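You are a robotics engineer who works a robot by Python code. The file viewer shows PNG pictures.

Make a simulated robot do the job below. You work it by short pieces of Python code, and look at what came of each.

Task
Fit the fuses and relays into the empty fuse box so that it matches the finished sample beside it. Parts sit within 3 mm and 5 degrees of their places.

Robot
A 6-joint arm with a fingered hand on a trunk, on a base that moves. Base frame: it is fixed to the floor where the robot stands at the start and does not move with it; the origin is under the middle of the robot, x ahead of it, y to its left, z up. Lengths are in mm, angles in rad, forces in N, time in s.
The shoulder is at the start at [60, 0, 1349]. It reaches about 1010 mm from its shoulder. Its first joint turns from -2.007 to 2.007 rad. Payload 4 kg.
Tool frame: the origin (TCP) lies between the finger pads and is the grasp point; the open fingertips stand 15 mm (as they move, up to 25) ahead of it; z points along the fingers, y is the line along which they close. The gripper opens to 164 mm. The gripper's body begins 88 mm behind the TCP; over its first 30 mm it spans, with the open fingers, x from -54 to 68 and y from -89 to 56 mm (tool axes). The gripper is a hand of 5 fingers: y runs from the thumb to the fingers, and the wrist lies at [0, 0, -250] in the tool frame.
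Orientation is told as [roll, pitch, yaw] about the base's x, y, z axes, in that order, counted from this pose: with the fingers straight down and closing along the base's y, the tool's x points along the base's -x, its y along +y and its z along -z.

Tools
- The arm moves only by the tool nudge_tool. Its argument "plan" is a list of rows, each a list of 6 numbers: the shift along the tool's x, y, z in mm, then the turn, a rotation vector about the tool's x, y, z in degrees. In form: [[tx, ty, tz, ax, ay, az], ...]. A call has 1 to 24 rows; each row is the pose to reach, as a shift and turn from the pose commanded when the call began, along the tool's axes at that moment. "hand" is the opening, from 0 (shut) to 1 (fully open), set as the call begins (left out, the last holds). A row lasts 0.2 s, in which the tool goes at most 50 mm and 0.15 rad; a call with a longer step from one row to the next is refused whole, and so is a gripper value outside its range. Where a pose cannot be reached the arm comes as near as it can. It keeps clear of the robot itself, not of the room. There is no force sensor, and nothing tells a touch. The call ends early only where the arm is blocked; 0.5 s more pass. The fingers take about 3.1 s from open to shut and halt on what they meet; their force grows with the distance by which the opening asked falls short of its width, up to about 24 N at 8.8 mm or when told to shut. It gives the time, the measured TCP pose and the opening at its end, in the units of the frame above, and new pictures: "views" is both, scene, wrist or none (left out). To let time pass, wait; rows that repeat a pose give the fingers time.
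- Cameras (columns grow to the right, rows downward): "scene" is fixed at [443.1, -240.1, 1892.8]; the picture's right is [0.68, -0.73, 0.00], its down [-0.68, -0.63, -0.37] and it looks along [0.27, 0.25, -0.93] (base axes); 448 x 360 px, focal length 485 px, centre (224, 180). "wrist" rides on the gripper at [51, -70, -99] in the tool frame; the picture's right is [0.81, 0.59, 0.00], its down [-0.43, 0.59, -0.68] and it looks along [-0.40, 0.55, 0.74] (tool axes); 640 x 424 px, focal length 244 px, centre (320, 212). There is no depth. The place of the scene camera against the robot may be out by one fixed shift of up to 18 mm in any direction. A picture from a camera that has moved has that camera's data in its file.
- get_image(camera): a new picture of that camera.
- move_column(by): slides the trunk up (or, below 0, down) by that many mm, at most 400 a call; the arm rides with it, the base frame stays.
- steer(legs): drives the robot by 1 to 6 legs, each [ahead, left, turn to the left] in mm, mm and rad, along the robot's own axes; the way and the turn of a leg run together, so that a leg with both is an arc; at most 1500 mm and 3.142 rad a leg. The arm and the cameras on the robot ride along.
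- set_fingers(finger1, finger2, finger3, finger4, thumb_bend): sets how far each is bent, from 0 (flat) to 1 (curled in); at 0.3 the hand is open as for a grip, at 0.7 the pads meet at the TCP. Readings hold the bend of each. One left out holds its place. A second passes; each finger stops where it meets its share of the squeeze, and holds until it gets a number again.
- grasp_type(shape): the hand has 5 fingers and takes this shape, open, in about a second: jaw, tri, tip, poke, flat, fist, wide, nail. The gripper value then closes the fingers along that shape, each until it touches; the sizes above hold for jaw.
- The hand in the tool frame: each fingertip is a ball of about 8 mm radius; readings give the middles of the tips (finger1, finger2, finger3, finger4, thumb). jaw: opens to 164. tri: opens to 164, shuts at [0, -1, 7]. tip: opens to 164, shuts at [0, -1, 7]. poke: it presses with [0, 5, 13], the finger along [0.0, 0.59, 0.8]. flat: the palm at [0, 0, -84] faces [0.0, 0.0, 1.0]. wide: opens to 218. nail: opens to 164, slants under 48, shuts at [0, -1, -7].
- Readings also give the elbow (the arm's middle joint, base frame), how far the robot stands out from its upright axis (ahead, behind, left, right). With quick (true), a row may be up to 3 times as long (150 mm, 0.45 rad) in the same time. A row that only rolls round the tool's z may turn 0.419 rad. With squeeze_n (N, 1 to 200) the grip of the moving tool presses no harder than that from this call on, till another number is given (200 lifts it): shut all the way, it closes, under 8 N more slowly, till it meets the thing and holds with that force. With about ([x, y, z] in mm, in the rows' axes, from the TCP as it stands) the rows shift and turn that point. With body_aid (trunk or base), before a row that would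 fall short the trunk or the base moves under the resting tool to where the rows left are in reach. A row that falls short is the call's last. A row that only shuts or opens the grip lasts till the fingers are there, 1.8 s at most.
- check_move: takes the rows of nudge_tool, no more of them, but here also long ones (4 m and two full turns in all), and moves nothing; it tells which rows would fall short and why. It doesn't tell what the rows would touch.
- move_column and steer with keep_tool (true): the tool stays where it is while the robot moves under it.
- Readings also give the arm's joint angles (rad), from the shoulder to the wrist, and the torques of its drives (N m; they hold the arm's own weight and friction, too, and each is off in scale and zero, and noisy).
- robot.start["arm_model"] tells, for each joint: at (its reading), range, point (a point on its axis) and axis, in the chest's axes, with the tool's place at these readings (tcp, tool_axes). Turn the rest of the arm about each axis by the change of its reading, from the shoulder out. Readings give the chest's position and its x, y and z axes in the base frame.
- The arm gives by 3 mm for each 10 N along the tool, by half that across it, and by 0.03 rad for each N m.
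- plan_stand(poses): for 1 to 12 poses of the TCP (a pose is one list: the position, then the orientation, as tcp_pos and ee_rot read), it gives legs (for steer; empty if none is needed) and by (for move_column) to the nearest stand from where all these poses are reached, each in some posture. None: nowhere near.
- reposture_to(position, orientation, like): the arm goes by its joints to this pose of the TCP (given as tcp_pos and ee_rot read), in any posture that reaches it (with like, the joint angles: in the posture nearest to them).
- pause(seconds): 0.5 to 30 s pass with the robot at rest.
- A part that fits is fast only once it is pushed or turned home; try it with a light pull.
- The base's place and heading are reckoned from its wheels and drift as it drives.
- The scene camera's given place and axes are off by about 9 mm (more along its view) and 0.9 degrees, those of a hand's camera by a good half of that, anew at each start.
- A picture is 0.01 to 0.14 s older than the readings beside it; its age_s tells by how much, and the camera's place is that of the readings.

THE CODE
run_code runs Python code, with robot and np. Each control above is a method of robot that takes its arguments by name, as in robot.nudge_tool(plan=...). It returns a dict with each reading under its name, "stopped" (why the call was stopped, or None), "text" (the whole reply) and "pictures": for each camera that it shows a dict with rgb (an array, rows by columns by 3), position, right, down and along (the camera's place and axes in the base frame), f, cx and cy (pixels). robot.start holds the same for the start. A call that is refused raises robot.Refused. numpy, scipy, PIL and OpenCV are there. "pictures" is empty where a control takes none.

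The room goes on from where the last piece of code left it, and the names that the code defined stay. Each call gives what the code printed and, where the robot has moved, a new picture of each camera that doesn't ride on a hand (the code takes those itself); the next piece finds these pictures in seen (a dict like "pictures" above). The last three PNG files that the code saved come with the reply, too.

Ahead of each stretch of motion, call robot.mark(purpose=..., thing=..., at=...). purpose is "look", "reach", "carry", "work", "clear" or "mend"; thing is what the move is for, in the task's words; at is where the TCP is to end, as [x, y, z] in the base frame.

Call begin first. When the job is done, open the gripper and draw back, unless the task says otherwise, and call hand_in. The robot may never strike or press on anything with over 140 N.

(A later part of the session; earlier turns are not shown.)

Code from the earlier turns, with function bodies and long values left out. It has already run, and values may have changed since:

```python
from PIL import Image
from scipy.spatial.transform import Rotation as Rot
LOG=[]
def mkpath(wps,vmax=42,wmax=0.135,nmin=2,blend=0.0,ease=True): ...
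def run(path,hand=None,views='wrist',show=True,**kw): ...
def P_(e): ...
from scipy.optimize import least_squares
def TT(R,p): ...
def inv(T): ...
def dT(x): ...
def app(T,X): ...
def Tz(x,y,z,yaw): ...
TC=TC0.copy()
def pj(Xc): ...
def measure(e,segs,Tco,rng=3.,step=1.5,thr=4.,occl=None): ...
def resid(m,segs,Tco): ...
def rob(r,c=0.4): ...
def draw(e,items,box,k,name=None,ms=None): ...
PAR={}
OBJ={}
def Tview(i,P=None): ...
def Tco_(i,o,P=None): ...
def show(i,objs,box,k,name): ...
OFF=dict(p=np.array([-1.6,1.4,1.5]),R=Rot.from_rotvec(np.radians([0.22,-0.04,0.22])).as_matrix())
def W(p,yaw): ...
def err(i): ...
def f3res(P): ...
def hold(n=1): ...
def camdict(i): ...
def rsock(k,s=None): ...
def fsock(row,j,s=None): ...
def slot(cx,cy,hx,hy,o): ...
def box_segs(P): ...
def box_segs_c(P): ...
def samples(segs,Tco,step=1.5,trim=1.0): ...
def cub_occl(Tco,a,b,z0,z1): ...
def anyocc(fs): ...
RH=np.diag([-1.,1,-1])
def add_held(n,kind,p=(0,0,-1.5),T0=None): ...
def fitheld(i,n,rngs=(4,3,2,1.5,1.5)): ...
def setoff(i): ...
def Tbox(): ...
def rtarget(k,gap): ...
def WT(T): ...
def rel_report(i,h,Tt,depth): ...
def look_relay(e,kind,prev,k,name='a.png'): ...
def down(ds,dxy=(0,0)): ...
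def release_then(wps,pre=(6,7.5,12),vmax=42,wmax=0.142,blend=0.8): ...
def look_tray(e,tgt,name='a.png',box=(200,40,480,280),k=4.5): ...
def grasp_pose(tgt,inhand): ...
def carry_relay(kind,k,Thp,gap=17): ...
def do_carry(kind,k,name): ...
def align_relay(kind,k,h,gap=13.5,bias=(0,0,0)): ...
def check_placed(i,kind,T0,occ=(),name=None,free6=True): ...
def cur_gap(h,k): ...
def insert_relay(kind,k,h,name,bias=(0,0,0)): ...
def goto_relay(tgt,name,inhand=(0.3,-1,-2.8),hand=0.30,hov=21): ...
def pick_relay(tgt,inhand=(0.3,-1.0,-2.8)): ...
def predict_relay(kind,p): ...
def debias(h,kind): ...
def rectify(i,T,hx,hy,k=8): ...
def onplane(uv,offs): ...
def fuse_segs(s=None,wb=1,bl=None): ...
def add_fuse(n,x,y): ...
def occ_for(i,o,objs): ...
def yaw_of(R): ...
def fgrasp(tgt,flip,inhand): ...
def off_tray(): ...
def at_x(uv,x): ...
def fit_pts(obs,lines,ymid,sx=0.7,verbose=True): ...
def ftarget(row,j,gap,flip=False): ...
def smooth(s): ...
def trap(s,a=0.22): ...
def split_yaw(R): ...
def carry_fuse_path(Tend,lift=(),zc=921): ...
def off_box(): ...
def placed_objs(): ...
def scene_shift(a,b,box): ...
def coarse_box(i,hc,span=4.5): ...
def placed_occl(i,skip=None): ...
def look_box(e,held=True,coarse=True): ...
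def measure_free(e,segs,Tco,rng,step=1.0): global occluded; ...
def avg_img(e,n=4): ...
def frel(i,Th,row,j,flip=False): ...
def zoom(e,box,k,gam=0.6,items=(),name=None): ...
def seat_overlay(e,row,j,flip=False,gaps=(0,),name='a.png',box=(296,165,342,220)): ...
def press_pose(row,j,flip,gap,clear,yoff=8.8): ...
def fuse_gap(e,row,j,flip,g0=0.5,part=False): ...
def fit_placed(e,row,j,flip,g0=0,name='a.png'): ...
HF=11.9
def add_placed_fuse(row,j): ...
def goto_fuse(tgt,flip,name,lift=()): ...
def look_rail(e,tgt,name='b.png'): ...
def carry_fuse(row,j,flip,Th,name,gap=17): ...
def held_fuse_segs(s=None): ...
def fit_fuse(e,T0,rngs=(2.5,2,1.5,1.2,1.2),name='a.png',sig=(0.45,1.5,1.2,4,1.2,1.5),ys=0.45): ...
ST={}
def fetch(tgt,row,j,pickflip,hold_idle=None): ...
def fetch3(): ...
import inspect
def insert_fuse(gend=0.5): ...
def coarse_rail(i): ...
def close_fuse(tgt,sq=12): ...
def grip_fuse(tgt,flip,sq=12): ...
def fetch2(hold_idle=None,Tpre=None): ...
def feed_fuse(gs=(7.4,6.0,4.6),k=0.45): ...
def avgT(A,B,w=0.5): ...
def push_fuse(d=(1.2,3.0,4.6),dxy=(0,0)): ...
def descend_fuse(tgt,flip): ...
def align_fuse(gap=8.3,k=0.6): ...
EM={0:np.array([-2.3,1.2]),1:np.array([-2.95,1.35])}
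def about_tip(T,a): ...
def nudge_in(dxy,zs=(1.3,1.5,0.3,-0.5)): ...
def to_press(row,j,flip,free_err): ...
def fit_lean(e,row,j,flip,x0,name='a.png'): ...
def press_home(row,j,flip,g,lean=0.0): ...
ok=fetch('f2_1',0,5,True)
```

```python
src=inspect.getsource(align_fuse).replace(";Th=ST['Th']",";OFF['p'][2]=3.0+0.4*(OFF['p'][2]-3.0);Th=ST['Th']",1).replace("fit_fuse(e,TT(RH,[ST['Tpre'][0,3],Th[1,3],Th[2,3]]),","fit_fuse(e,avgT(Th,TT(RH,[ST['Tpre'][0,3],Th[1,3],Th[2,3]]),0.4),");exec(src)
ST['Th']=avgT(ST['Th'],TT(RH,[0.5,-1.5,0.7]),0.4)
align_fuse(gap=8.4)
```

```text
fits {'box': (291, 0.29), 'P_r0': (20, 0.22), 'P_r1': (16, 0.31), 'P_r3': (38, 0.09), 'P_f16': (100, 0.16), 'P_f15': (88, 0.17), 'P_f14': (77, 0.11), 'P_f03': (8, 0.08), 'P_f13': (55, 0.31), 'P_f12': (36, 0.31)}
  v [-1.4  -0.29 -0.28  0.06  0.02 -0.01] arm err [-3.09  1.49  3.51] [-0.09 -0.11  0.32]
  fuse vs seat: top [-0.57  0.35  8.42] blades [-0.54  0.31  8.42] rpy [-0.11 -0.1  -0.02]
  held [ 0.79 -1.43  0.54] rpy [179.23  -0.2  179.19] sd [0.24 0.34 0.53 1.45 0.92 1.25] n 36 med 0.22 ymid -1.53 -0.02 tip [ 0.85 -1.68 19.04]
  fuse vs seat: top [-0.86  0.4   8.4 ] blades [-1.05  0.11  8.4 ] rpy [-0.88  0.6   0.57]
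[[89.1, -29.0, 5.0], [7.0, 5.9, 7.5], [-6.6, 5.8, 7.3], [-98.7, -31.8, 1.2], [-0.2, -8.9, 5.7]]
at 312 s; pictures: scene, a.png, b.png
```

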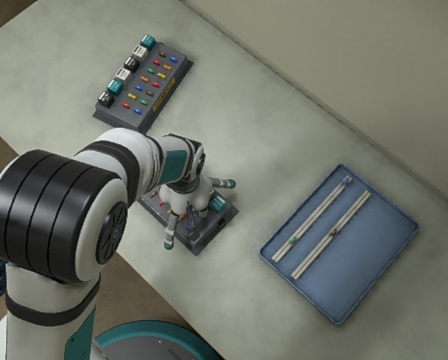

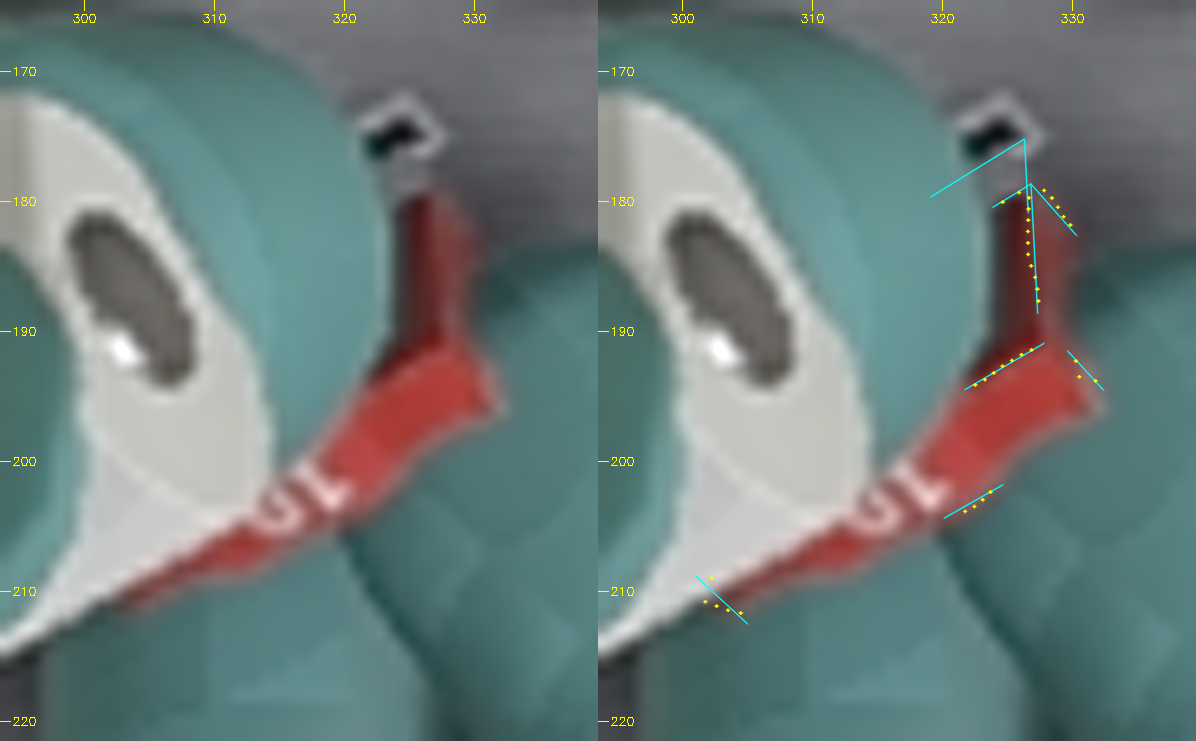

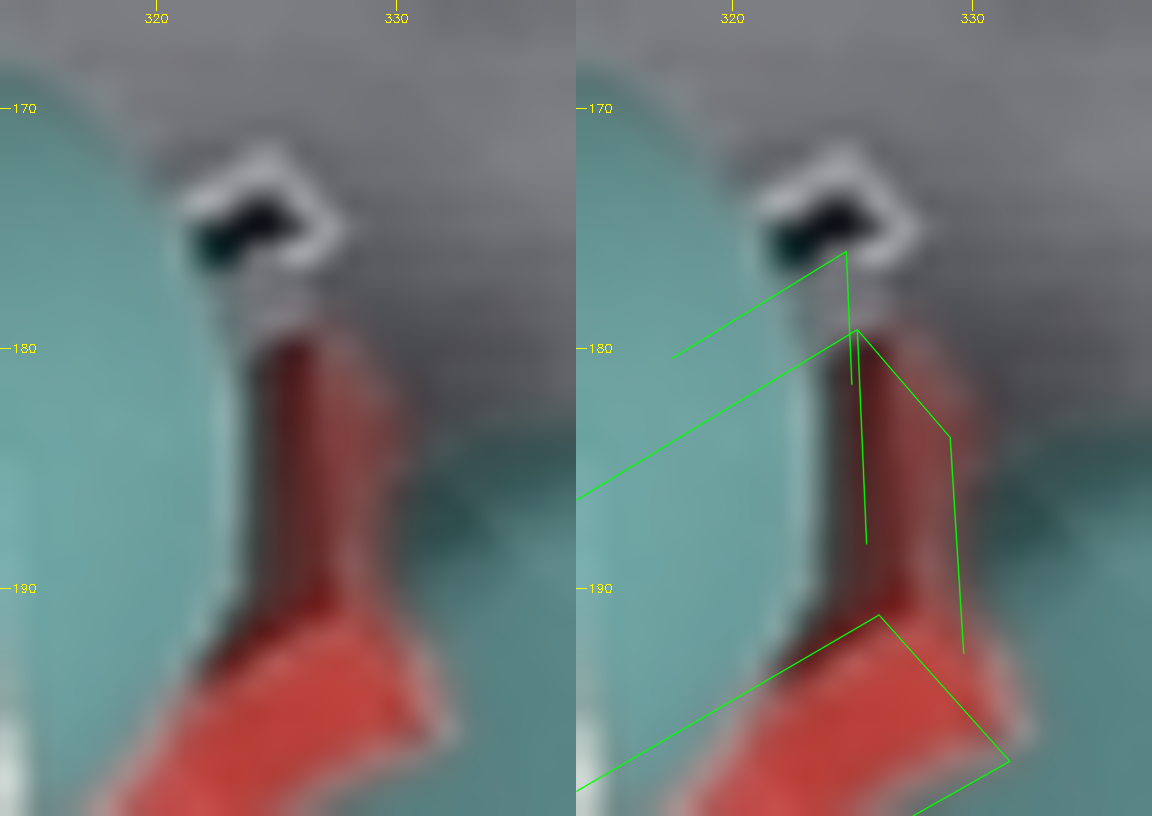

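```python
ST['Th']=avgT(ST['Th'],ST['Th2'],0.5);EM[0]=np.array([-2.55,1.1])
g=feed_fuse(gs=(7.5,6.0,4.4),k=0.7);print(g)
```

```text
fits {'box': (301, 0.36), 'P_r0': (20, 0.31), 'P_r1': (19, 0.33), 'P_r3': (38, 0.08), 'P_r4': (8, 0.11), 'P_f16': (102, 0.19), 'P_f15': (92, 0.16), 'P_f14': (82, 0.18), 'P_f03': (7, 0.13), 'P_f13': (60, 0.3), 'P_f12': (41, 0.3)}
  v [-0.55  0.02 -0.89  0.1   0.07  0.02] arm err [-2.62  1.96  4.74] [0.14 0.08 0.1 ]
  fed: tool over box 18.07 tips [[89.1, -29.0, 5.0], [7.0, 5.9, 7.5], [-6.6, 5.8, 7.3], [-98.7, -31.8, 1.2], [-0.2, -8.9, 5.7]] tau [-18.58, -6.42] [-17.35, -5.48]
  fuse vs seat: top [0.3  0.6  5.63] blades [0.23 0.67 5.63] rpy [ 0.23  0.2  -0.22]
  held [ 0.6  -1.34  0.36] rpy [177.6   -0.33 178.94] sd [0.25 0.36 0.56 1.58 0.9  1.28] n 33 med 0.22 ymid -1.53 0.06 tip [ 0.69 -2.11 18.85]
  fuse vs seat: top [0.35 0.72 5.8 ] blades [0.13 0.14 5.81] rpy [-1.79  0.67  0.32]
5.713947084115283
at 313 s; pictures: scene, b.png
```

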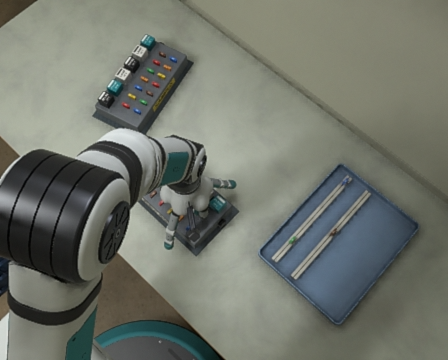

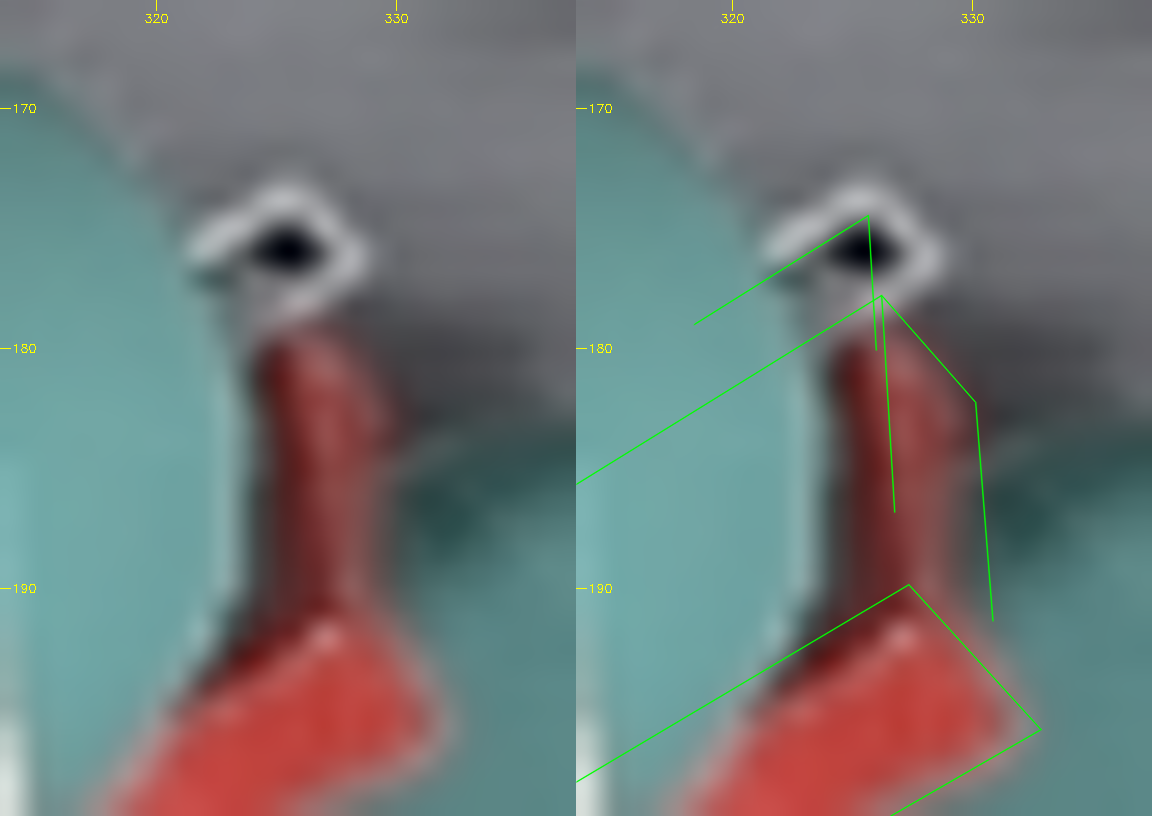

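```python
g=push_fuse(d=(1.3,3.3,5.4),dxy=(-0.3,-0.6));print(g)
```

```text
fits {'box': (275, 0.39), 'P_r0': (20, 0.23), 'P_r1': (21, 0.34), 'P_r3': (38, 0.09), 'P_r4': (9, 0.15), 'P_f16': (105, 0.17), 'P_f15': (93, 0.18), 'P_f14': (84, 0.14), 'P_f03': (7, 0.2), 'P_f13': (61, 0.32), 'P_f12': (43, 0.21)}
  v [-0.6  -1.21  0.51  0.21  0.03 -0.01] arm err [-2.33  1.76  6.88] [0.22 0.01 0.11]
  pushed: tool over box 14.82 tips [[89.1, -29.0, 5.0], [4.4, 5.8, 7.2], [-6.1, 6.4, 6.2], [-96.6, -32.0, 1.8], [0.3, -8.2, 6.2]] tau [-14.16, -4.63]
  held [ 0.72 -1.44 -0.47] rpy [-176.95   -0.51  179.08] sd [0.26 0.34 0.51 1.48 0.98 1.28] n 32 med 0.2 ymid -1.05 0.01 tip [ 0.9  -0.46 18.01]
  fuse vs seat: top [ 0.23 -0.2   3.37] blades [-0.02  1.01  3.41] rpy [3.74 0.78 0.2 ]
3.368604281157744
at 313 s; pictures: scene, c.png
```

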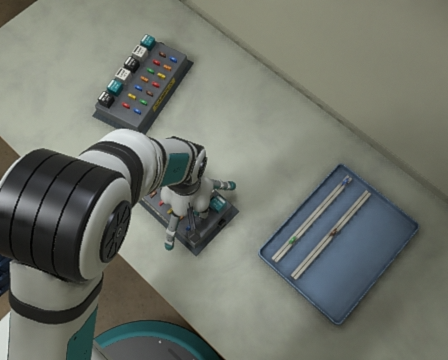

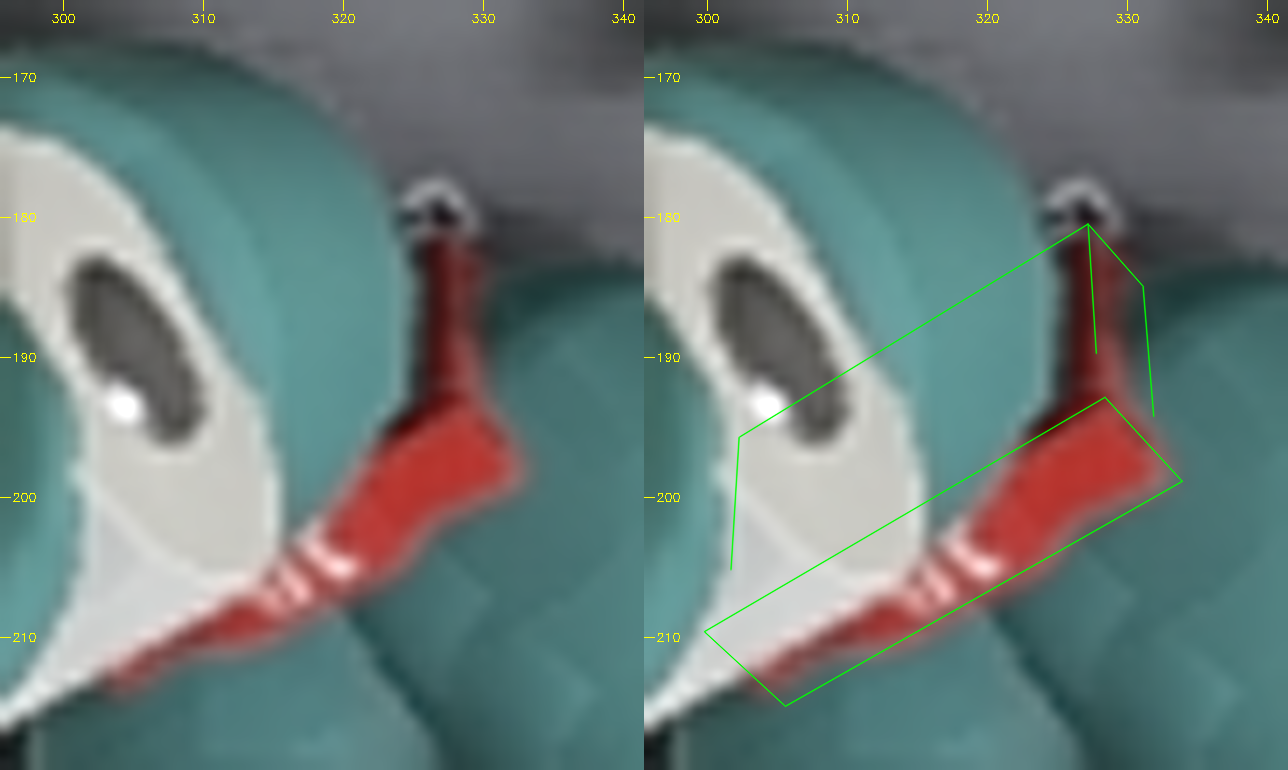

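```python
x=to_press(0,5,False,ST['free'])
```

```text
centring [-0.01 -0.35 -0.  ]
  fits {'box': (190, 0.25), 'P_r0': (20, 0.19), 'P_r1': (22, 0.2), 'P_r3': (19, 0.08), 'P_r4': (38, 0.16), 'P_f16': (87, 0.17), 'P_f15': (79, 0.14), 'P_f14': (73, 0.15), 'P_f13': (59, 0.28), 'P_f12': (39, 0.26)}
  v [-0.8   0.74 -0.25  0.13  0.03 -0.06] arm err [-2.38  0.8   3.7 ] [0.09 0.03 0.06]
  bend [0.0, 0.68, 0.68, 0.09, 0.67] [[8.4, 11.0, 5.9], [-7.6, 10.3, 5.3]]
  seat in tool [ 0.55 11.   21.33] rpy [179.83   0.15 179.74]
  placed: base [ 0.09 -0.01  2.  ] rot [-1.62  0.63  0.19] top [0.22 0.32 1.99] sd [0.22 0.24 0.53 1.49 2.17 1.38] 34
at 315 s; pictures: scene, a.png
```

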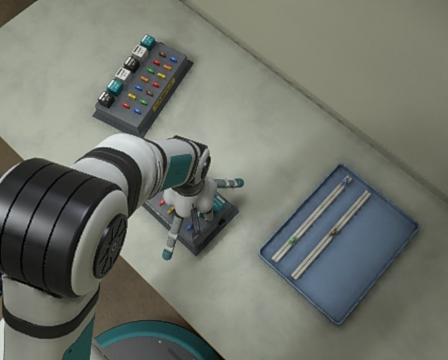

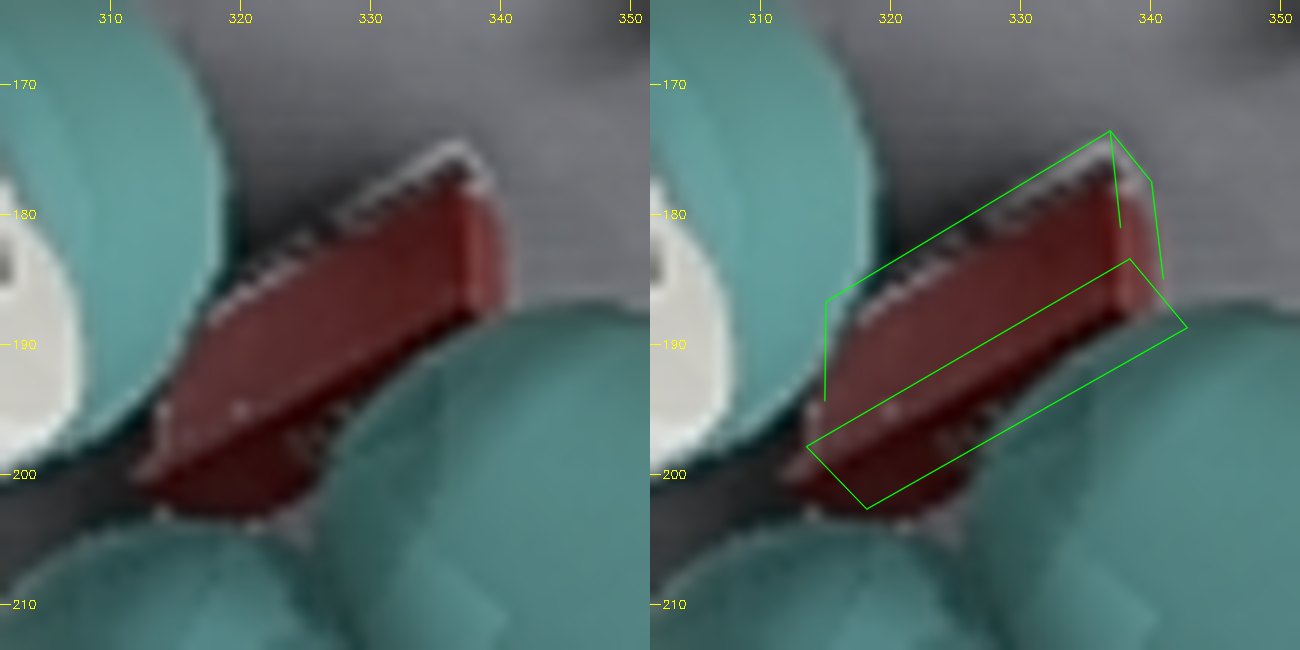

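```python
press_home(0,5,False,4,lean=-0.6)
```

```text
fits {'box': (178, 0.24), 'P_r0': (20, 0.17), 'P_r1': (20, 0.27), 'P_r3': (27, 0.06), 'P_r4': (34, 0.19), 'P_f16': (92, 0.19), 'P_f15': (84, 0.15), 'P_f02': (6, 0.42), 'P_f14': (76, 0.18), 'P_f13': (53, 0.28), 'P_f12': (31, 0.24)}
  v [-1.    0.81  0.26  0.14  0.03 -0.01] arm err [-1.72  1.17  9.58] [ 0.07 -0.29  0.38]
  pressed: tool over box 24.68 tips [[7.6, 10.0, 5.7], [-7.2, 9.3, 4.6]] tau [-12.79, -3.86] gap [ 0.01  0.   -0.1 ]
at 317 s; pictures: scene, b.png
```

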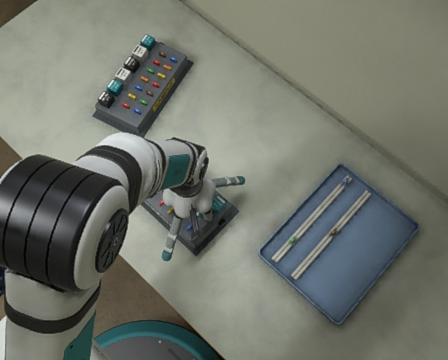

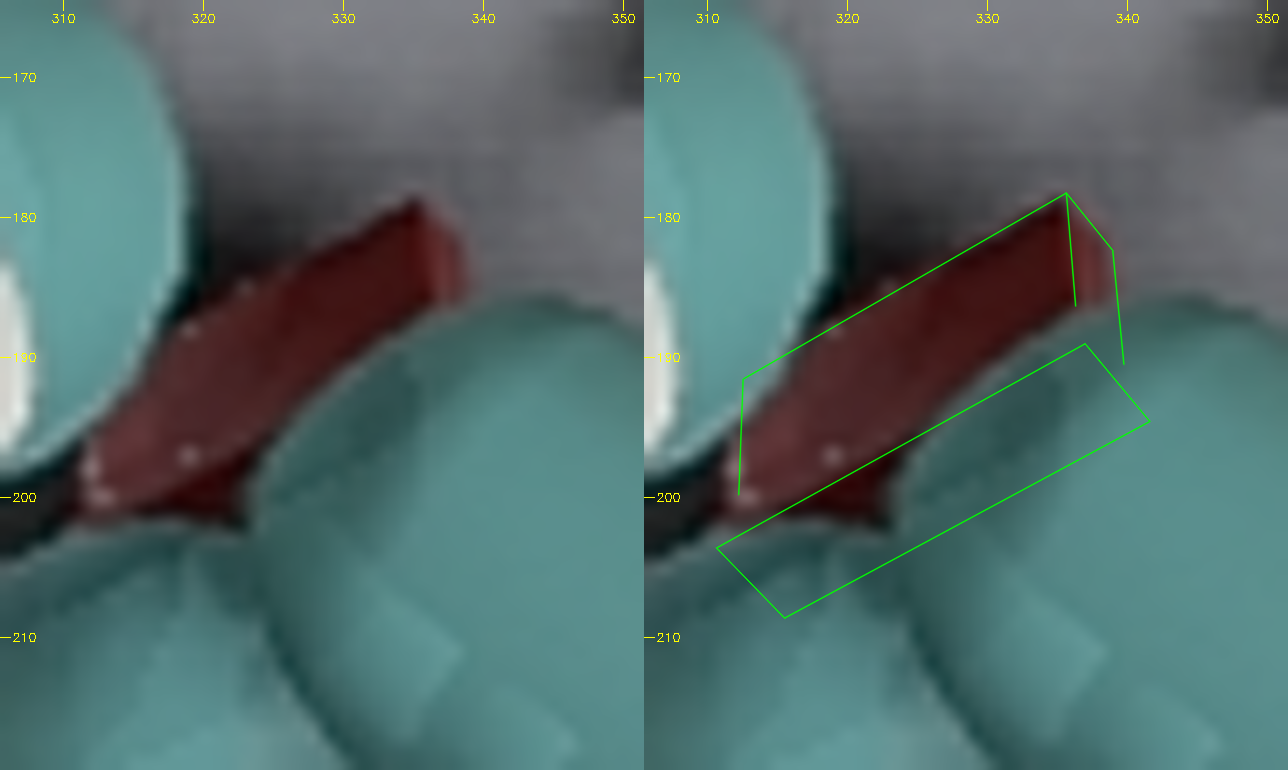

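```python
add_placed_fuse(0,5)
def fit_multi(e,Tpre,name='a.png'):
    tp=np.array(e['r']['fingertips']);ymid=(tp[4,1]+(tp[1,1]+tp[2,1])/2)/2
    return [TT(RH,[Tpre[0,3],ymid-a*np.pi/180*6.5,-0.1])@dT(np.array([0,0,0,a,0,0.])) for a in (0,-4,-8)]
ok=fetch('f1_1',1,1,False);print(ok)
```

```text
#155 cmd [ 754.56 -164.3   866.5 ]
t 319.9 stop None tcp [752.0, -163.1, 868.3] rot [-0.001, -0.001, -0.007] w 18.8
  tips [[112.7, -36.2, -11.7], [10.1, 15.0, 6.9], [-10.5, 14.0, 6.8], [-112.9, -36.2, -10.9], [-0.3, -16.9, 5.7]] bend [0.0, 0.65, 0.65, 0.0, 0.65]
  q [0.044, 0.745, 0.0, 1.84, -0.003, 0.555, -1.604] tau [1.14, -21.37, -1.85, -6.88, 0.09, 0.05, 0.04] chest [175.5, -141.1, 1208.2] base [173.7, -143.3, 0.002]
13
  fits {'f1_1': (47, 0.16), 'f2_3': (25, 0.19), 'r1': (97, 0.14), 'r2': (215, 0.15)}
  v [-1.4  -1.13 -0.12 -0.01  0.03 -0.13] arm err [-1.84 -0.26  2.3 ] [-0.18 -0.1   0.6 ]
  target in tool [ 0.42 -0.47 19.01] rpy [-179.77   -0.15 -179.6 ]
  fits {'f1_1': (73, 0.15), 'f2_3': (8, 0.28), 'r1': (116, 0.11), 'r2': (212, 0.12)}
  v [-0.51 -2.    0.25  0.03  0.01 -0.21] arm err [-2.03 -0.07  2.19] [-0.07  0.16  0.5 ]
  target in tool [-0.42 -0.42  2.28] rpy [179.9    0.26 179.9 ]
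  tips [[103.9, -34.2, -4.6], [6.3, 6.7, 7.1], [-5.8, 6.0, 7.4], [-104.5, -33.9, -3.8], [-0.1, -7.4, 6.4]]
  held [-0.45 -0.72  0.24] rpy [-178.97   -0.79 -179.95] sd [0.26 0.33 0.46 1.7  1.   1.24] n 35 med 0.09 ymid -0.53 0.08 tip [-0.2  -0.38 18.73]
#159 cmd [619.88 155.04 889.28]
t 328.9 stop None tcp [616.9, 155.9, 891.3] rot [0.019, 0.0, 3.123] w 100.1
  tips [[110.2, -35.3, -10.1], [6.3, 6.7, 7.1], [-5.8, 6.0, 7.4], [-111.0, -36.3, -10.6], [-0.1, -7.4, 6.4]] bend [0.08, 0.7, 0.69, 0.03, 0.69]
  q [-0.667, 0.641, 0.0, 1.957, -0.026, 0.553, 2.279] tau [1.38, -19.45, -2.2, -6.06, 0.07, 0.0, 0.02] chest [176.1, -139.7, 1208.8] base [173.8, -143.3, 0.002]
  fits {'box': (252, 0.5), 'P_r0': (48, 0.18), 'P_r1': (56, 0.15), 'P_f00': (97, 0.23), 'P_f01': (88, 0.21), 'P_f02': (79, 0.19), 'P_f03': (61, 0.16), 'P_f04': (40, 0.13), 'P_f05': (35, 0.24)}
  v [-0.1  -1.56 -0.33 -0.11  0.19  0.06] arm err [-2.83  0.96  2.68] [-0.09 -0.2  -0.04]
  held [-0.82 -0.45  0.36] rpy [177.09   0.26 179.68] sd [0.24 0.36 0.51 2.14 0.93 1.31] n 34 med 0.44 ymid -0.53 0.24 tip [-0.91 -1.39 18.83]
  fuse vs seat: top [ 0.7   0.11 11.46] blades [ 0.73 -0.46 11.46] rpy [-1.78 -0.07  0.03]
True
at 329 s; pictures: scene, b.png, c.png, a.png
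```

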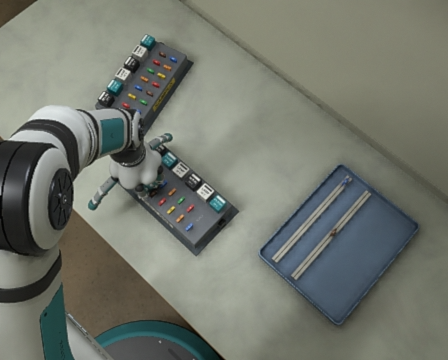

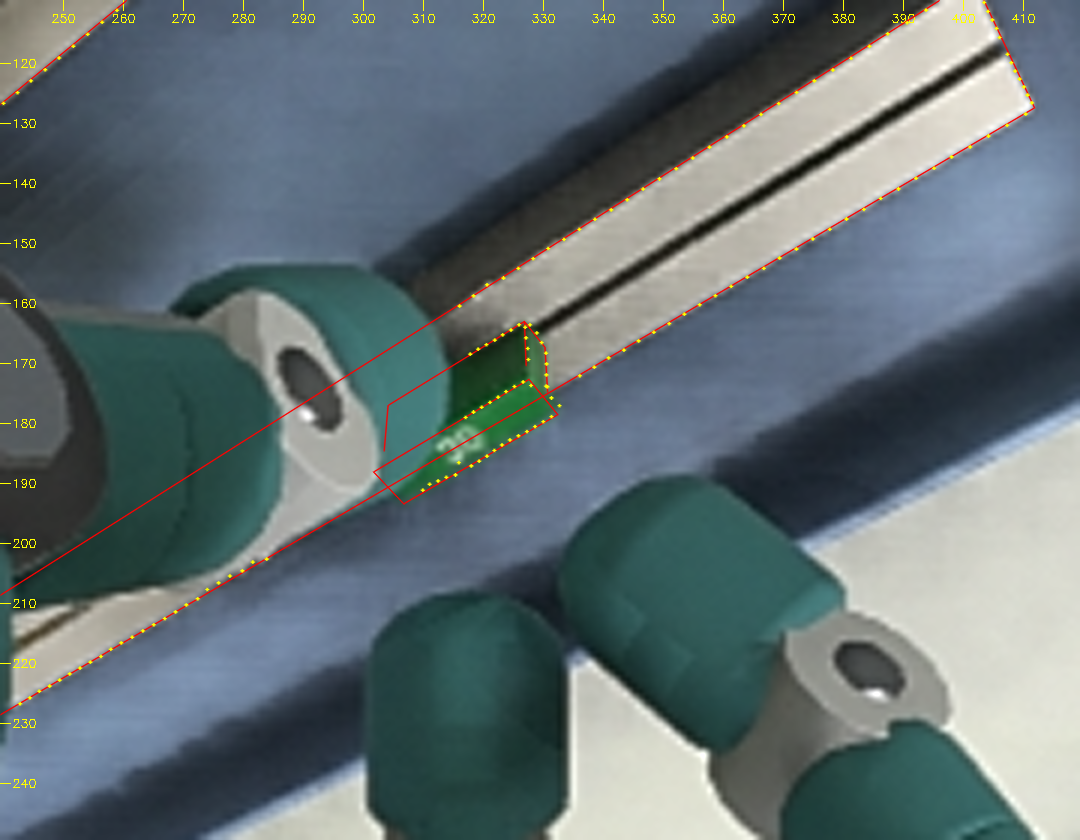

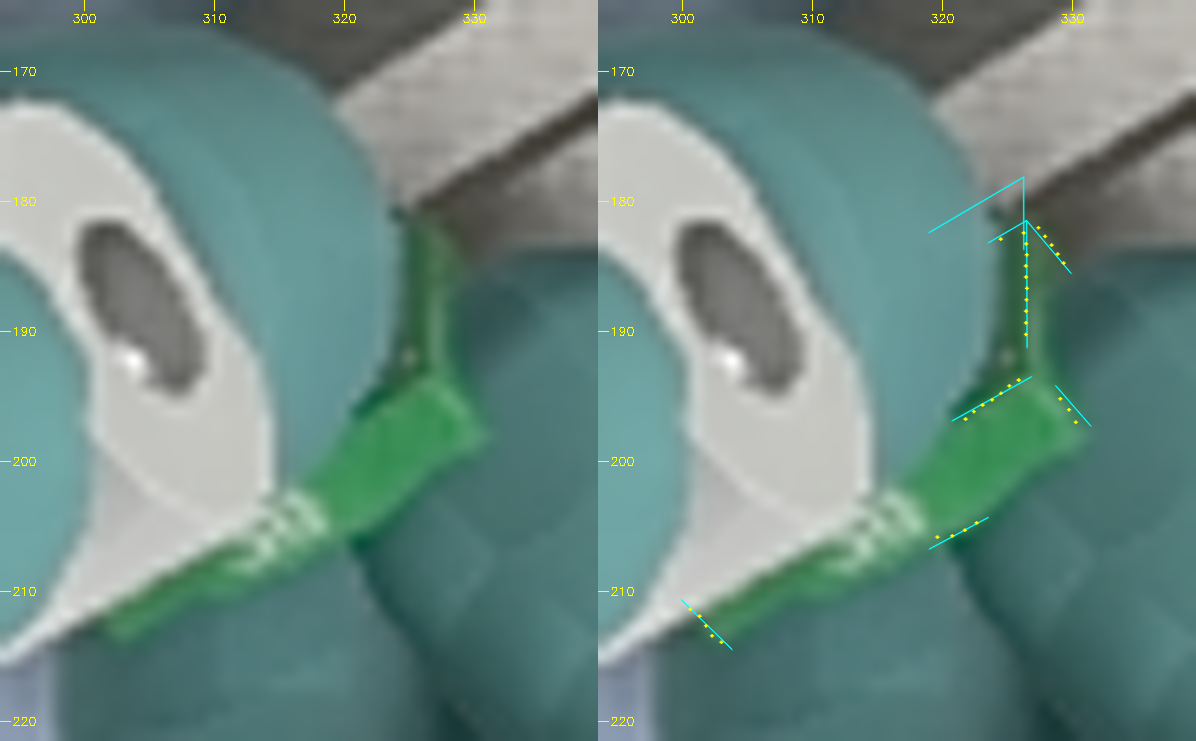

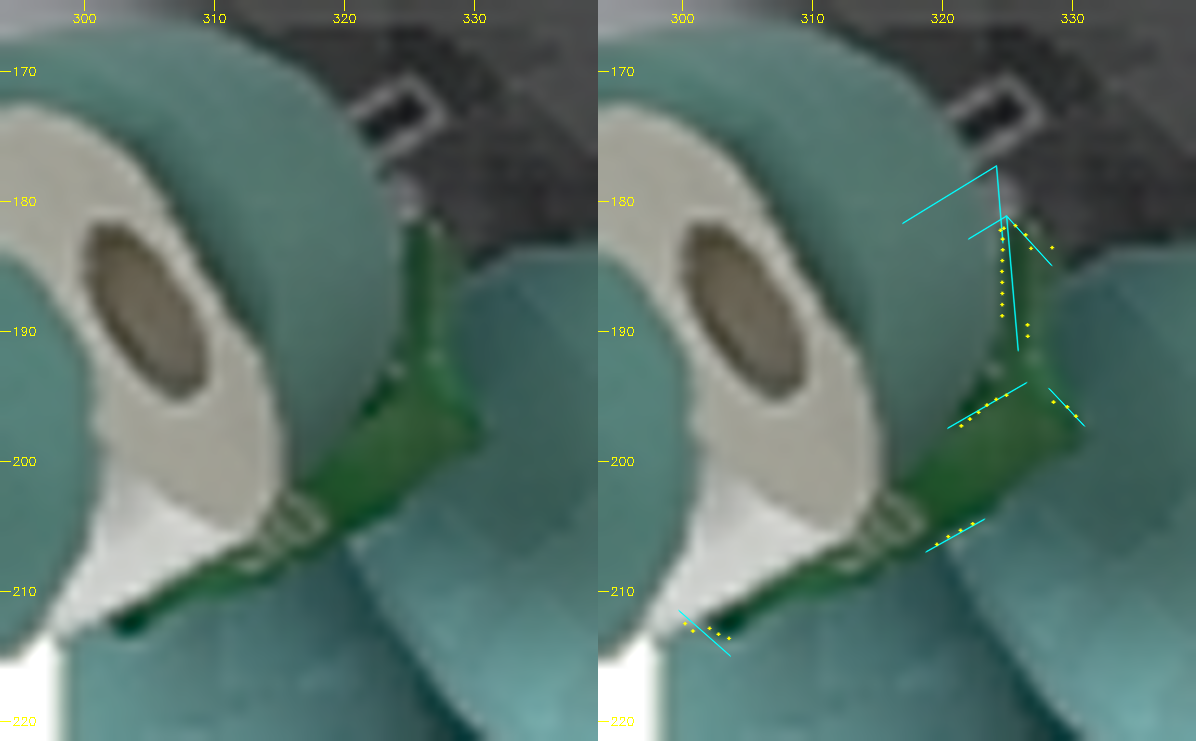

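```python
e=LOG[-1];T0=TT(Rot.from_euler('xyz',[-179.2,-0.4,180],degrees=True).as_matrix(),[-0.45,-0.72,0.24])
T=fit_fuse(e,T0,rngs=(0.8,0.7,0.7));frel(e['i'],T,1,1,True)
show(e['i'],['box']+placed_objs(),(230,60,470,260),5,'b.png')
```

```text
held [-0.46 -0.57  0.41] rpy [ 179.47   -0.97 -179.55] sd [0.26 0.32 0.48 1.55 1.02 1.25] n 33 med 0.09 ymid -0.53 0.09 tip [-0.15 -0.74 18.9 ]
  fuse vs seat: top [ 0.34 -0.   11.41] blades [-0.03  0.2  11.41] rpy [ 0.6   1.18 -0.72]
at 329 s; pictures: a.png, b.png
```

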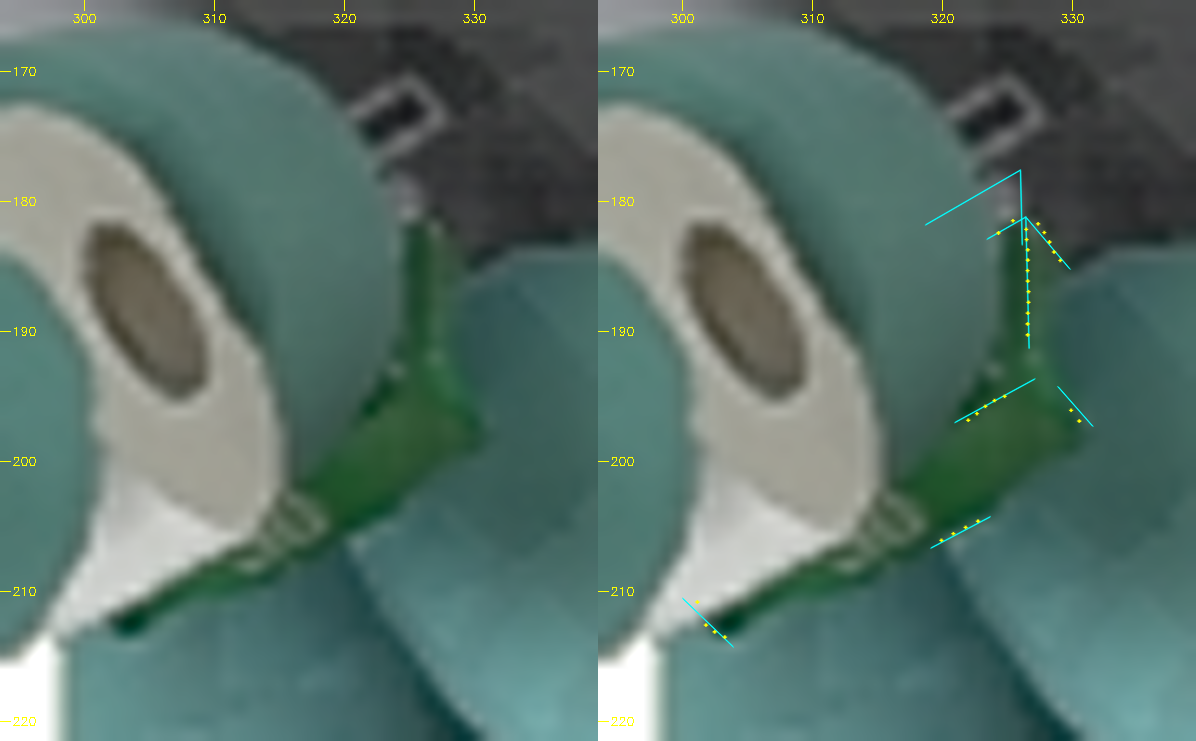

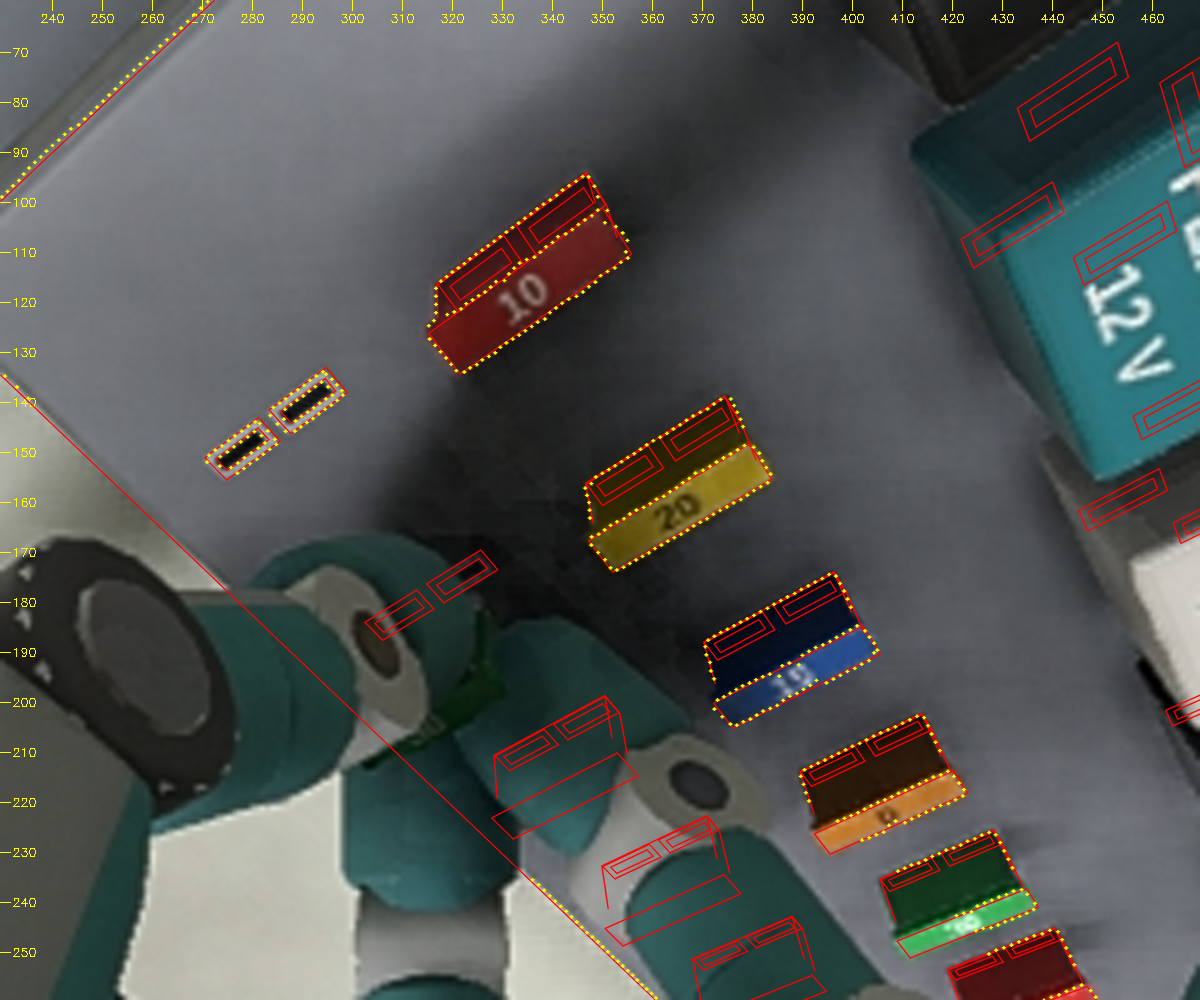

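```python
ST['Th']=avgT(T,T0,0.4);EM[1]=np.array([-3.25,0.95])
def align_fuse(gap=8.4,k=0.6):
    row,j,flip,name=[ST[k_] for k_ in('row','j','flip','name')]
    setoff(LOG[-1]['i']);OFF['p'][:2]=EM[row]+k*(OFF['p'][:2]-EM[row]);OFF['p'][2]=3.0+0.4*(OFF['p'][2]-3.0);Th=ST['Th']
    e=run(mkpath([WT(ftarget(row,j,gap,flip)@inv(Th))],nmin=2),show=False);look_box(e)
    frel(e['i'],Th,row,j,flip)
    T=fit_fuse(e,Th,rngs=(1.0,0.8,0.7));ST['Th2']=T;frel(e['i'],T,row,j,flip);print(e['r']['fingertips'])
    b=(314,166,338,200);C=inv(Tview(e['i'])@TC)@ftarget(row,j,(inv(ftarget(row,j,0,flip))@Tview(e['i'])@Th)[2,3],flip)
    Image.fromarray(np.hstack([zoom(e,b,24,.65),zoom(e,b,24,.65,[(fuse_segs(bl=PAR['bl']),C,(0,255,0)),(OBJ['box']['segs'](PAR),Tco_(e['i'],'box'),(255,0,0))])])).save('b.png')
align_fuse()
```

```text
fits {'box': (241, 0.43), 'P_r0': (59, 0.1), 'P_r1': (32, 0.23), 'P_f00': (103, 0.17), 'P_f01': (97, 0.22), 'P_f02': (75, 0.18), 'P_f14': (7, 0.52), 'P_f03': (51, 0.18), 'P_f13': (10, 0.33), 'P_f04': (31, 0.24), 'P_f05': (29, 0.17)}
  v [ 0.42  0.32  0.51 -0.07  0.14  0.08] arm err [-2.64  1.4   3.46] [ 0.   -0.43  0.17]
  fuse vs seat: top [-0.36 -0.44  8.99] blades [-0.43 -0.47  8.99] rpy [-0.09  0.24  0.2 ]
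  held [-0.52 -0.56  0.48] rpy [ 179.4    -1.23 -179.46] sd [0.24 0.33 0.47 1.55 0.96 1.23] n 36 med 0.09 ymid -0.53 0.1 tip [-0.12 -0.75 18.98]
  fuse vs seat: top [-0.3  -0.38  8.85] blades [-0.53 -0.6   8.85] rpy [-0.69  0.72 -0.07]
[[110.2, -35.3, -10.1], [6.3, 6.7, 7.1], [-5.8, 6.0, 7.4], [-111.0, -36.3, -10.6], [-0.1, -7.4, 6.4]]
at 330 s; pictures: scene, a.png, b.png
```

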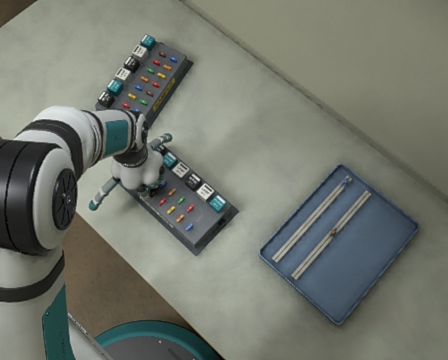

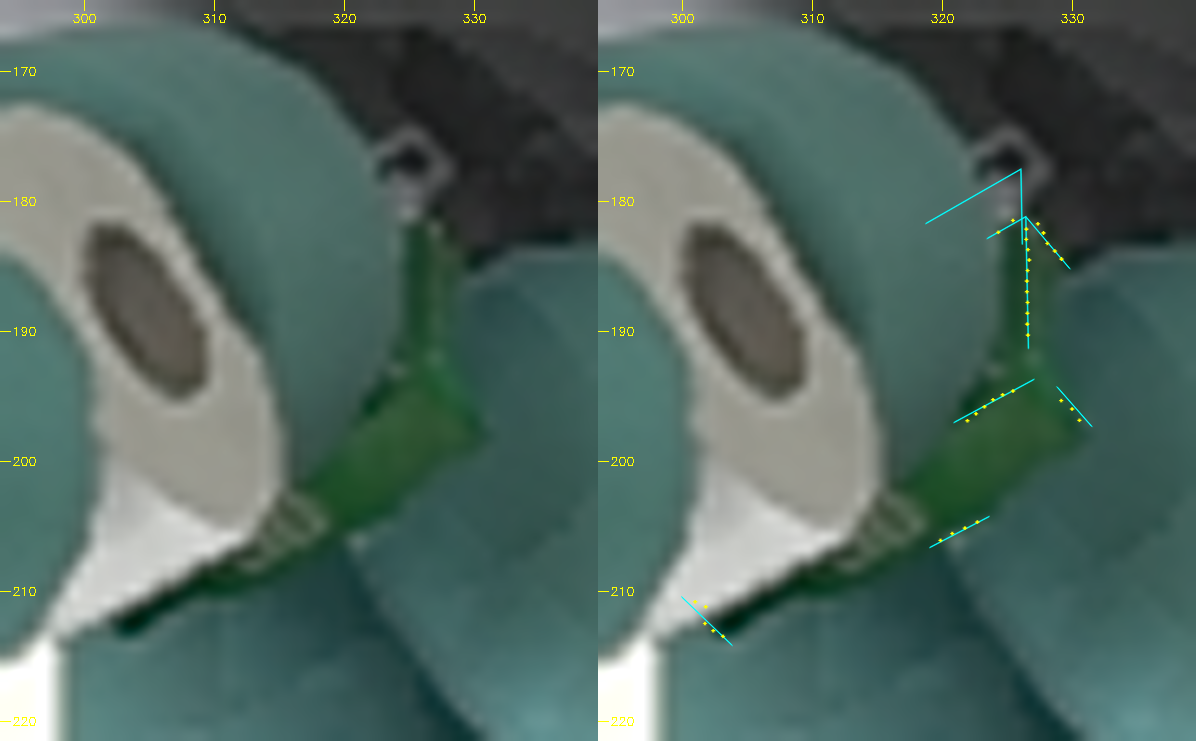

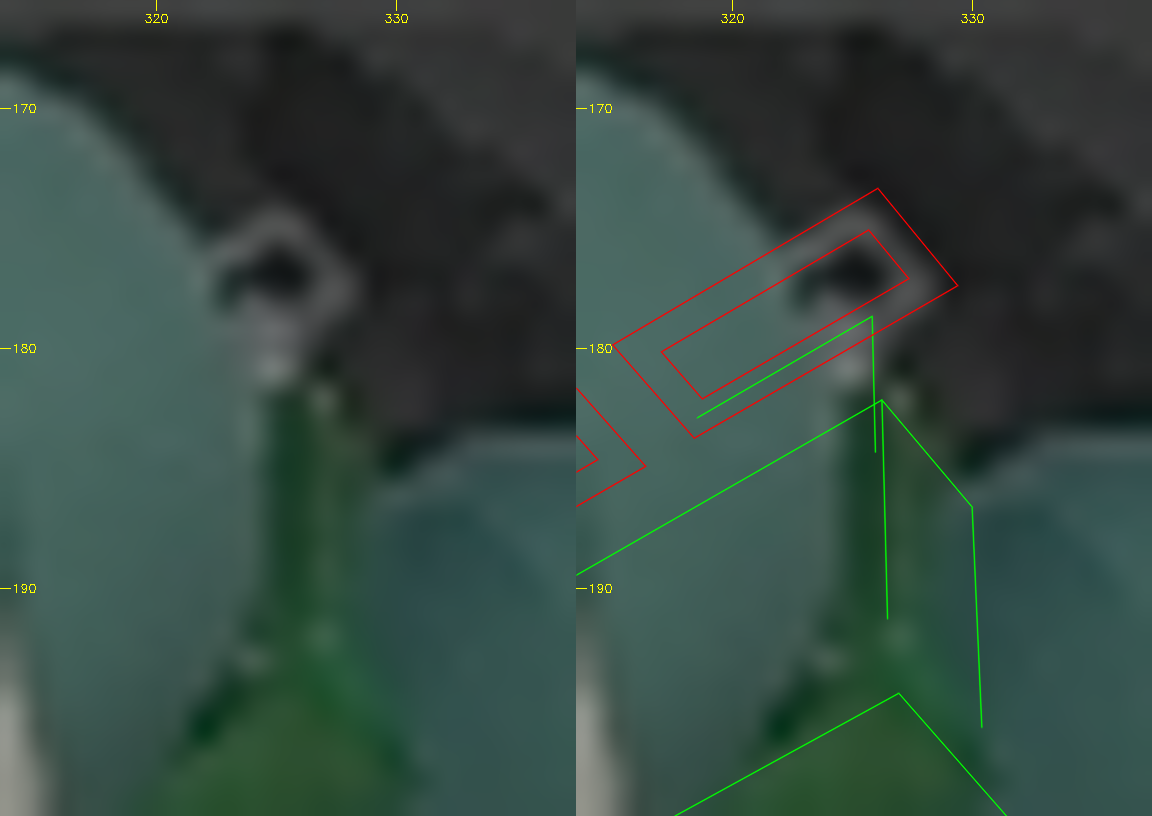

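```python
ST['Th']=avgT(ST['Th'],ST['Th2'],0.4);ST['Th'][0,3]+=0.25
g=feed_fuse(gs=(7.5,6.0,4.4),k=0.7);print(g)
```

```text
fits {'box': (231, 0.48), 'P_r0': (55, 0.08), 'P_r1': (15, 0.54), 'P_f00': (107, 0.17), 'P_f01': (100, 0.2), 'P_f02': (78, 0.2), 'P_f14': (8, 0.34), 'P_f03': (52, 0.18), 'P_f13': (13, 0.35), 'P_f04': (32, 0.25), 'P_f05': (32, 0.2)}
  v [-0.76 -0.29  0.14 -0.09  0.09  0.03] arm err [-3.4   0.73  3.92] [ 0.24 -0.11  0.24]
  fed: tool over box 17.15 tips [[110.2, -35.3, -10.1], [6.1, 7.7, 7.2], [-5.9, 8.2, 7.7], [-111.0, -36.3, -10.6], [0.1, -6.8, 6.7]] tau [-19.27, -6.74] [-18.27, -6.34]
  fuse vs seat: top [0.58 0.54 4.86] blades [0.68 0.47 4.86] rpy [-0.24 -0.32  0.07]
  held [-0.44 -0.07  0.48] rpy [-177.35   -0.81  179.99] sd [0.25 0.38 0.56 1.87 0.82 1.33] n 33 med 0.21 ymid 0.57 0.36 tip [-0.18  0.79 18.96]
  fuse vs seat: top [0.78 1.08 4.78] blades [0.92 1.93 4.8 ] rpy [ 2.65 -0.46  0.46]
4.820073151634926
at 331 s; pictures: scene, b.png
```

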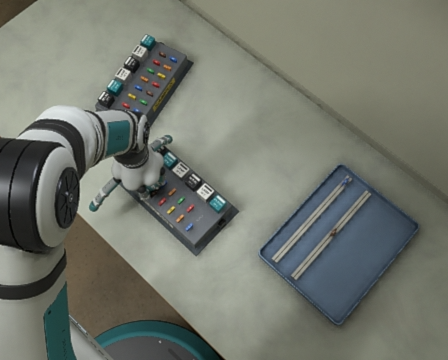

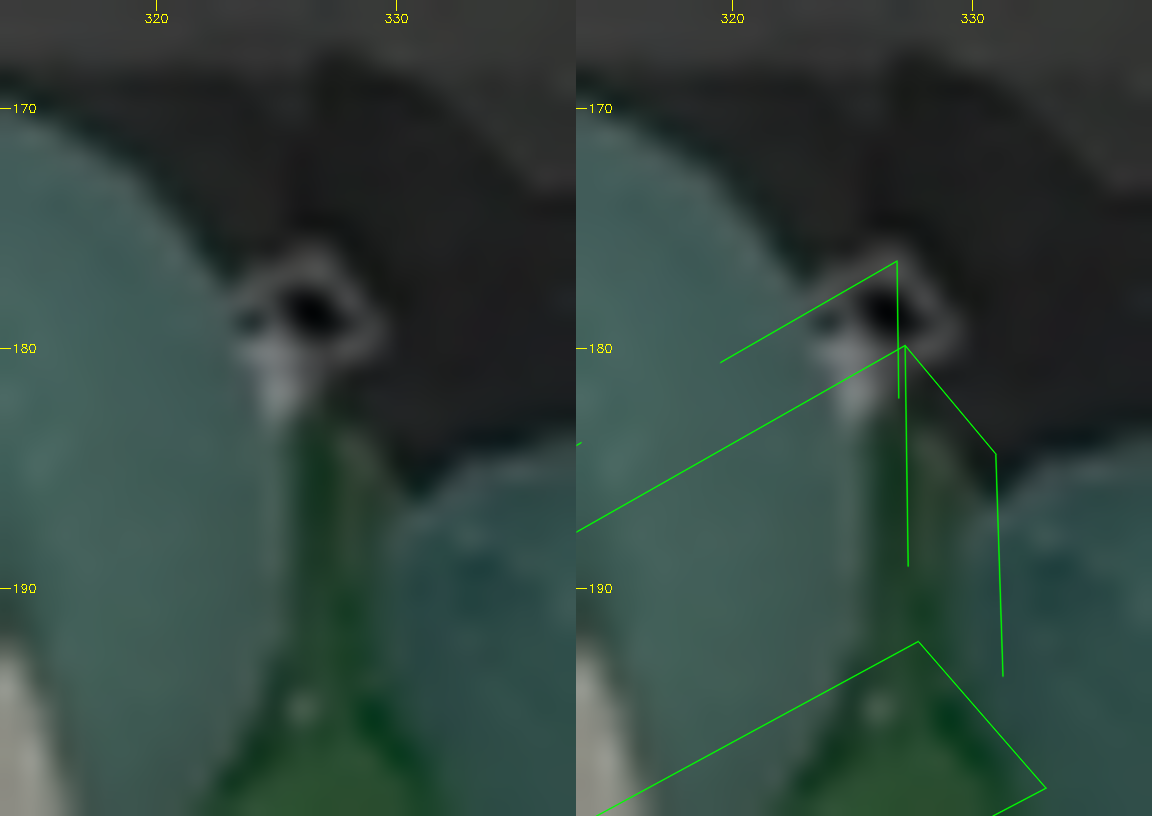

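```python
g=nudge_in((-0.45,-0.75),zs=(1.3,1.6,0.4,-0.4));print(g)
```

```text
fits {'box': (232, 0.51), 'P_r0': (56, 0.08), 'P_r1': (13, 0.57), 'P_f00': (107, 0.22), 'P_f01': (100, 0.22), 'P_f02': (78, 0.17), 'P_f14': (6, 0.45), 'P_f03': (53, 0.18), 'P_f13': (12, 0.38), 'P_f04': (33, 0.2), 'P_f05': (34, 0.17)}
  v [-0.69 -0.28  0.21 -0.08  0.07  0.03] arm err [-3.97  0.31  4.38] [ 0.21 -0.11  0.23]
  fed: tool over box 17.22 tips [[110.2, -35.3, -10.1], [5.2, 7.5, 8.2], [-5.9, 8.2, 7.7], [-111.0, -36.3, -10.6], [0.1, -6.8, 6.7]] tau [-19.31, -6.79]
  fuse vs seat: top [0.69 0.22 4.92] blades [0.8  0.15 4.92] rpy [-0.2  -0.33  0.07]
  held [-0.33  0.02  0.47] rpy [-177.67   -0.89  179.93] sd [0.27 0.37 0.53 1.8  1.04 1.36] n 32 med 0.3 ymid 0.52 0.26 tip [-0.04  0.77 18.96]
  fuse vs seat: top [0.79 0.84 4.85] blades [0.9  1.6  4.87] rpy [ 2.36 -0.38  0.51]
4.885831775427139
at 332 s; pictures: scene, b.png
```

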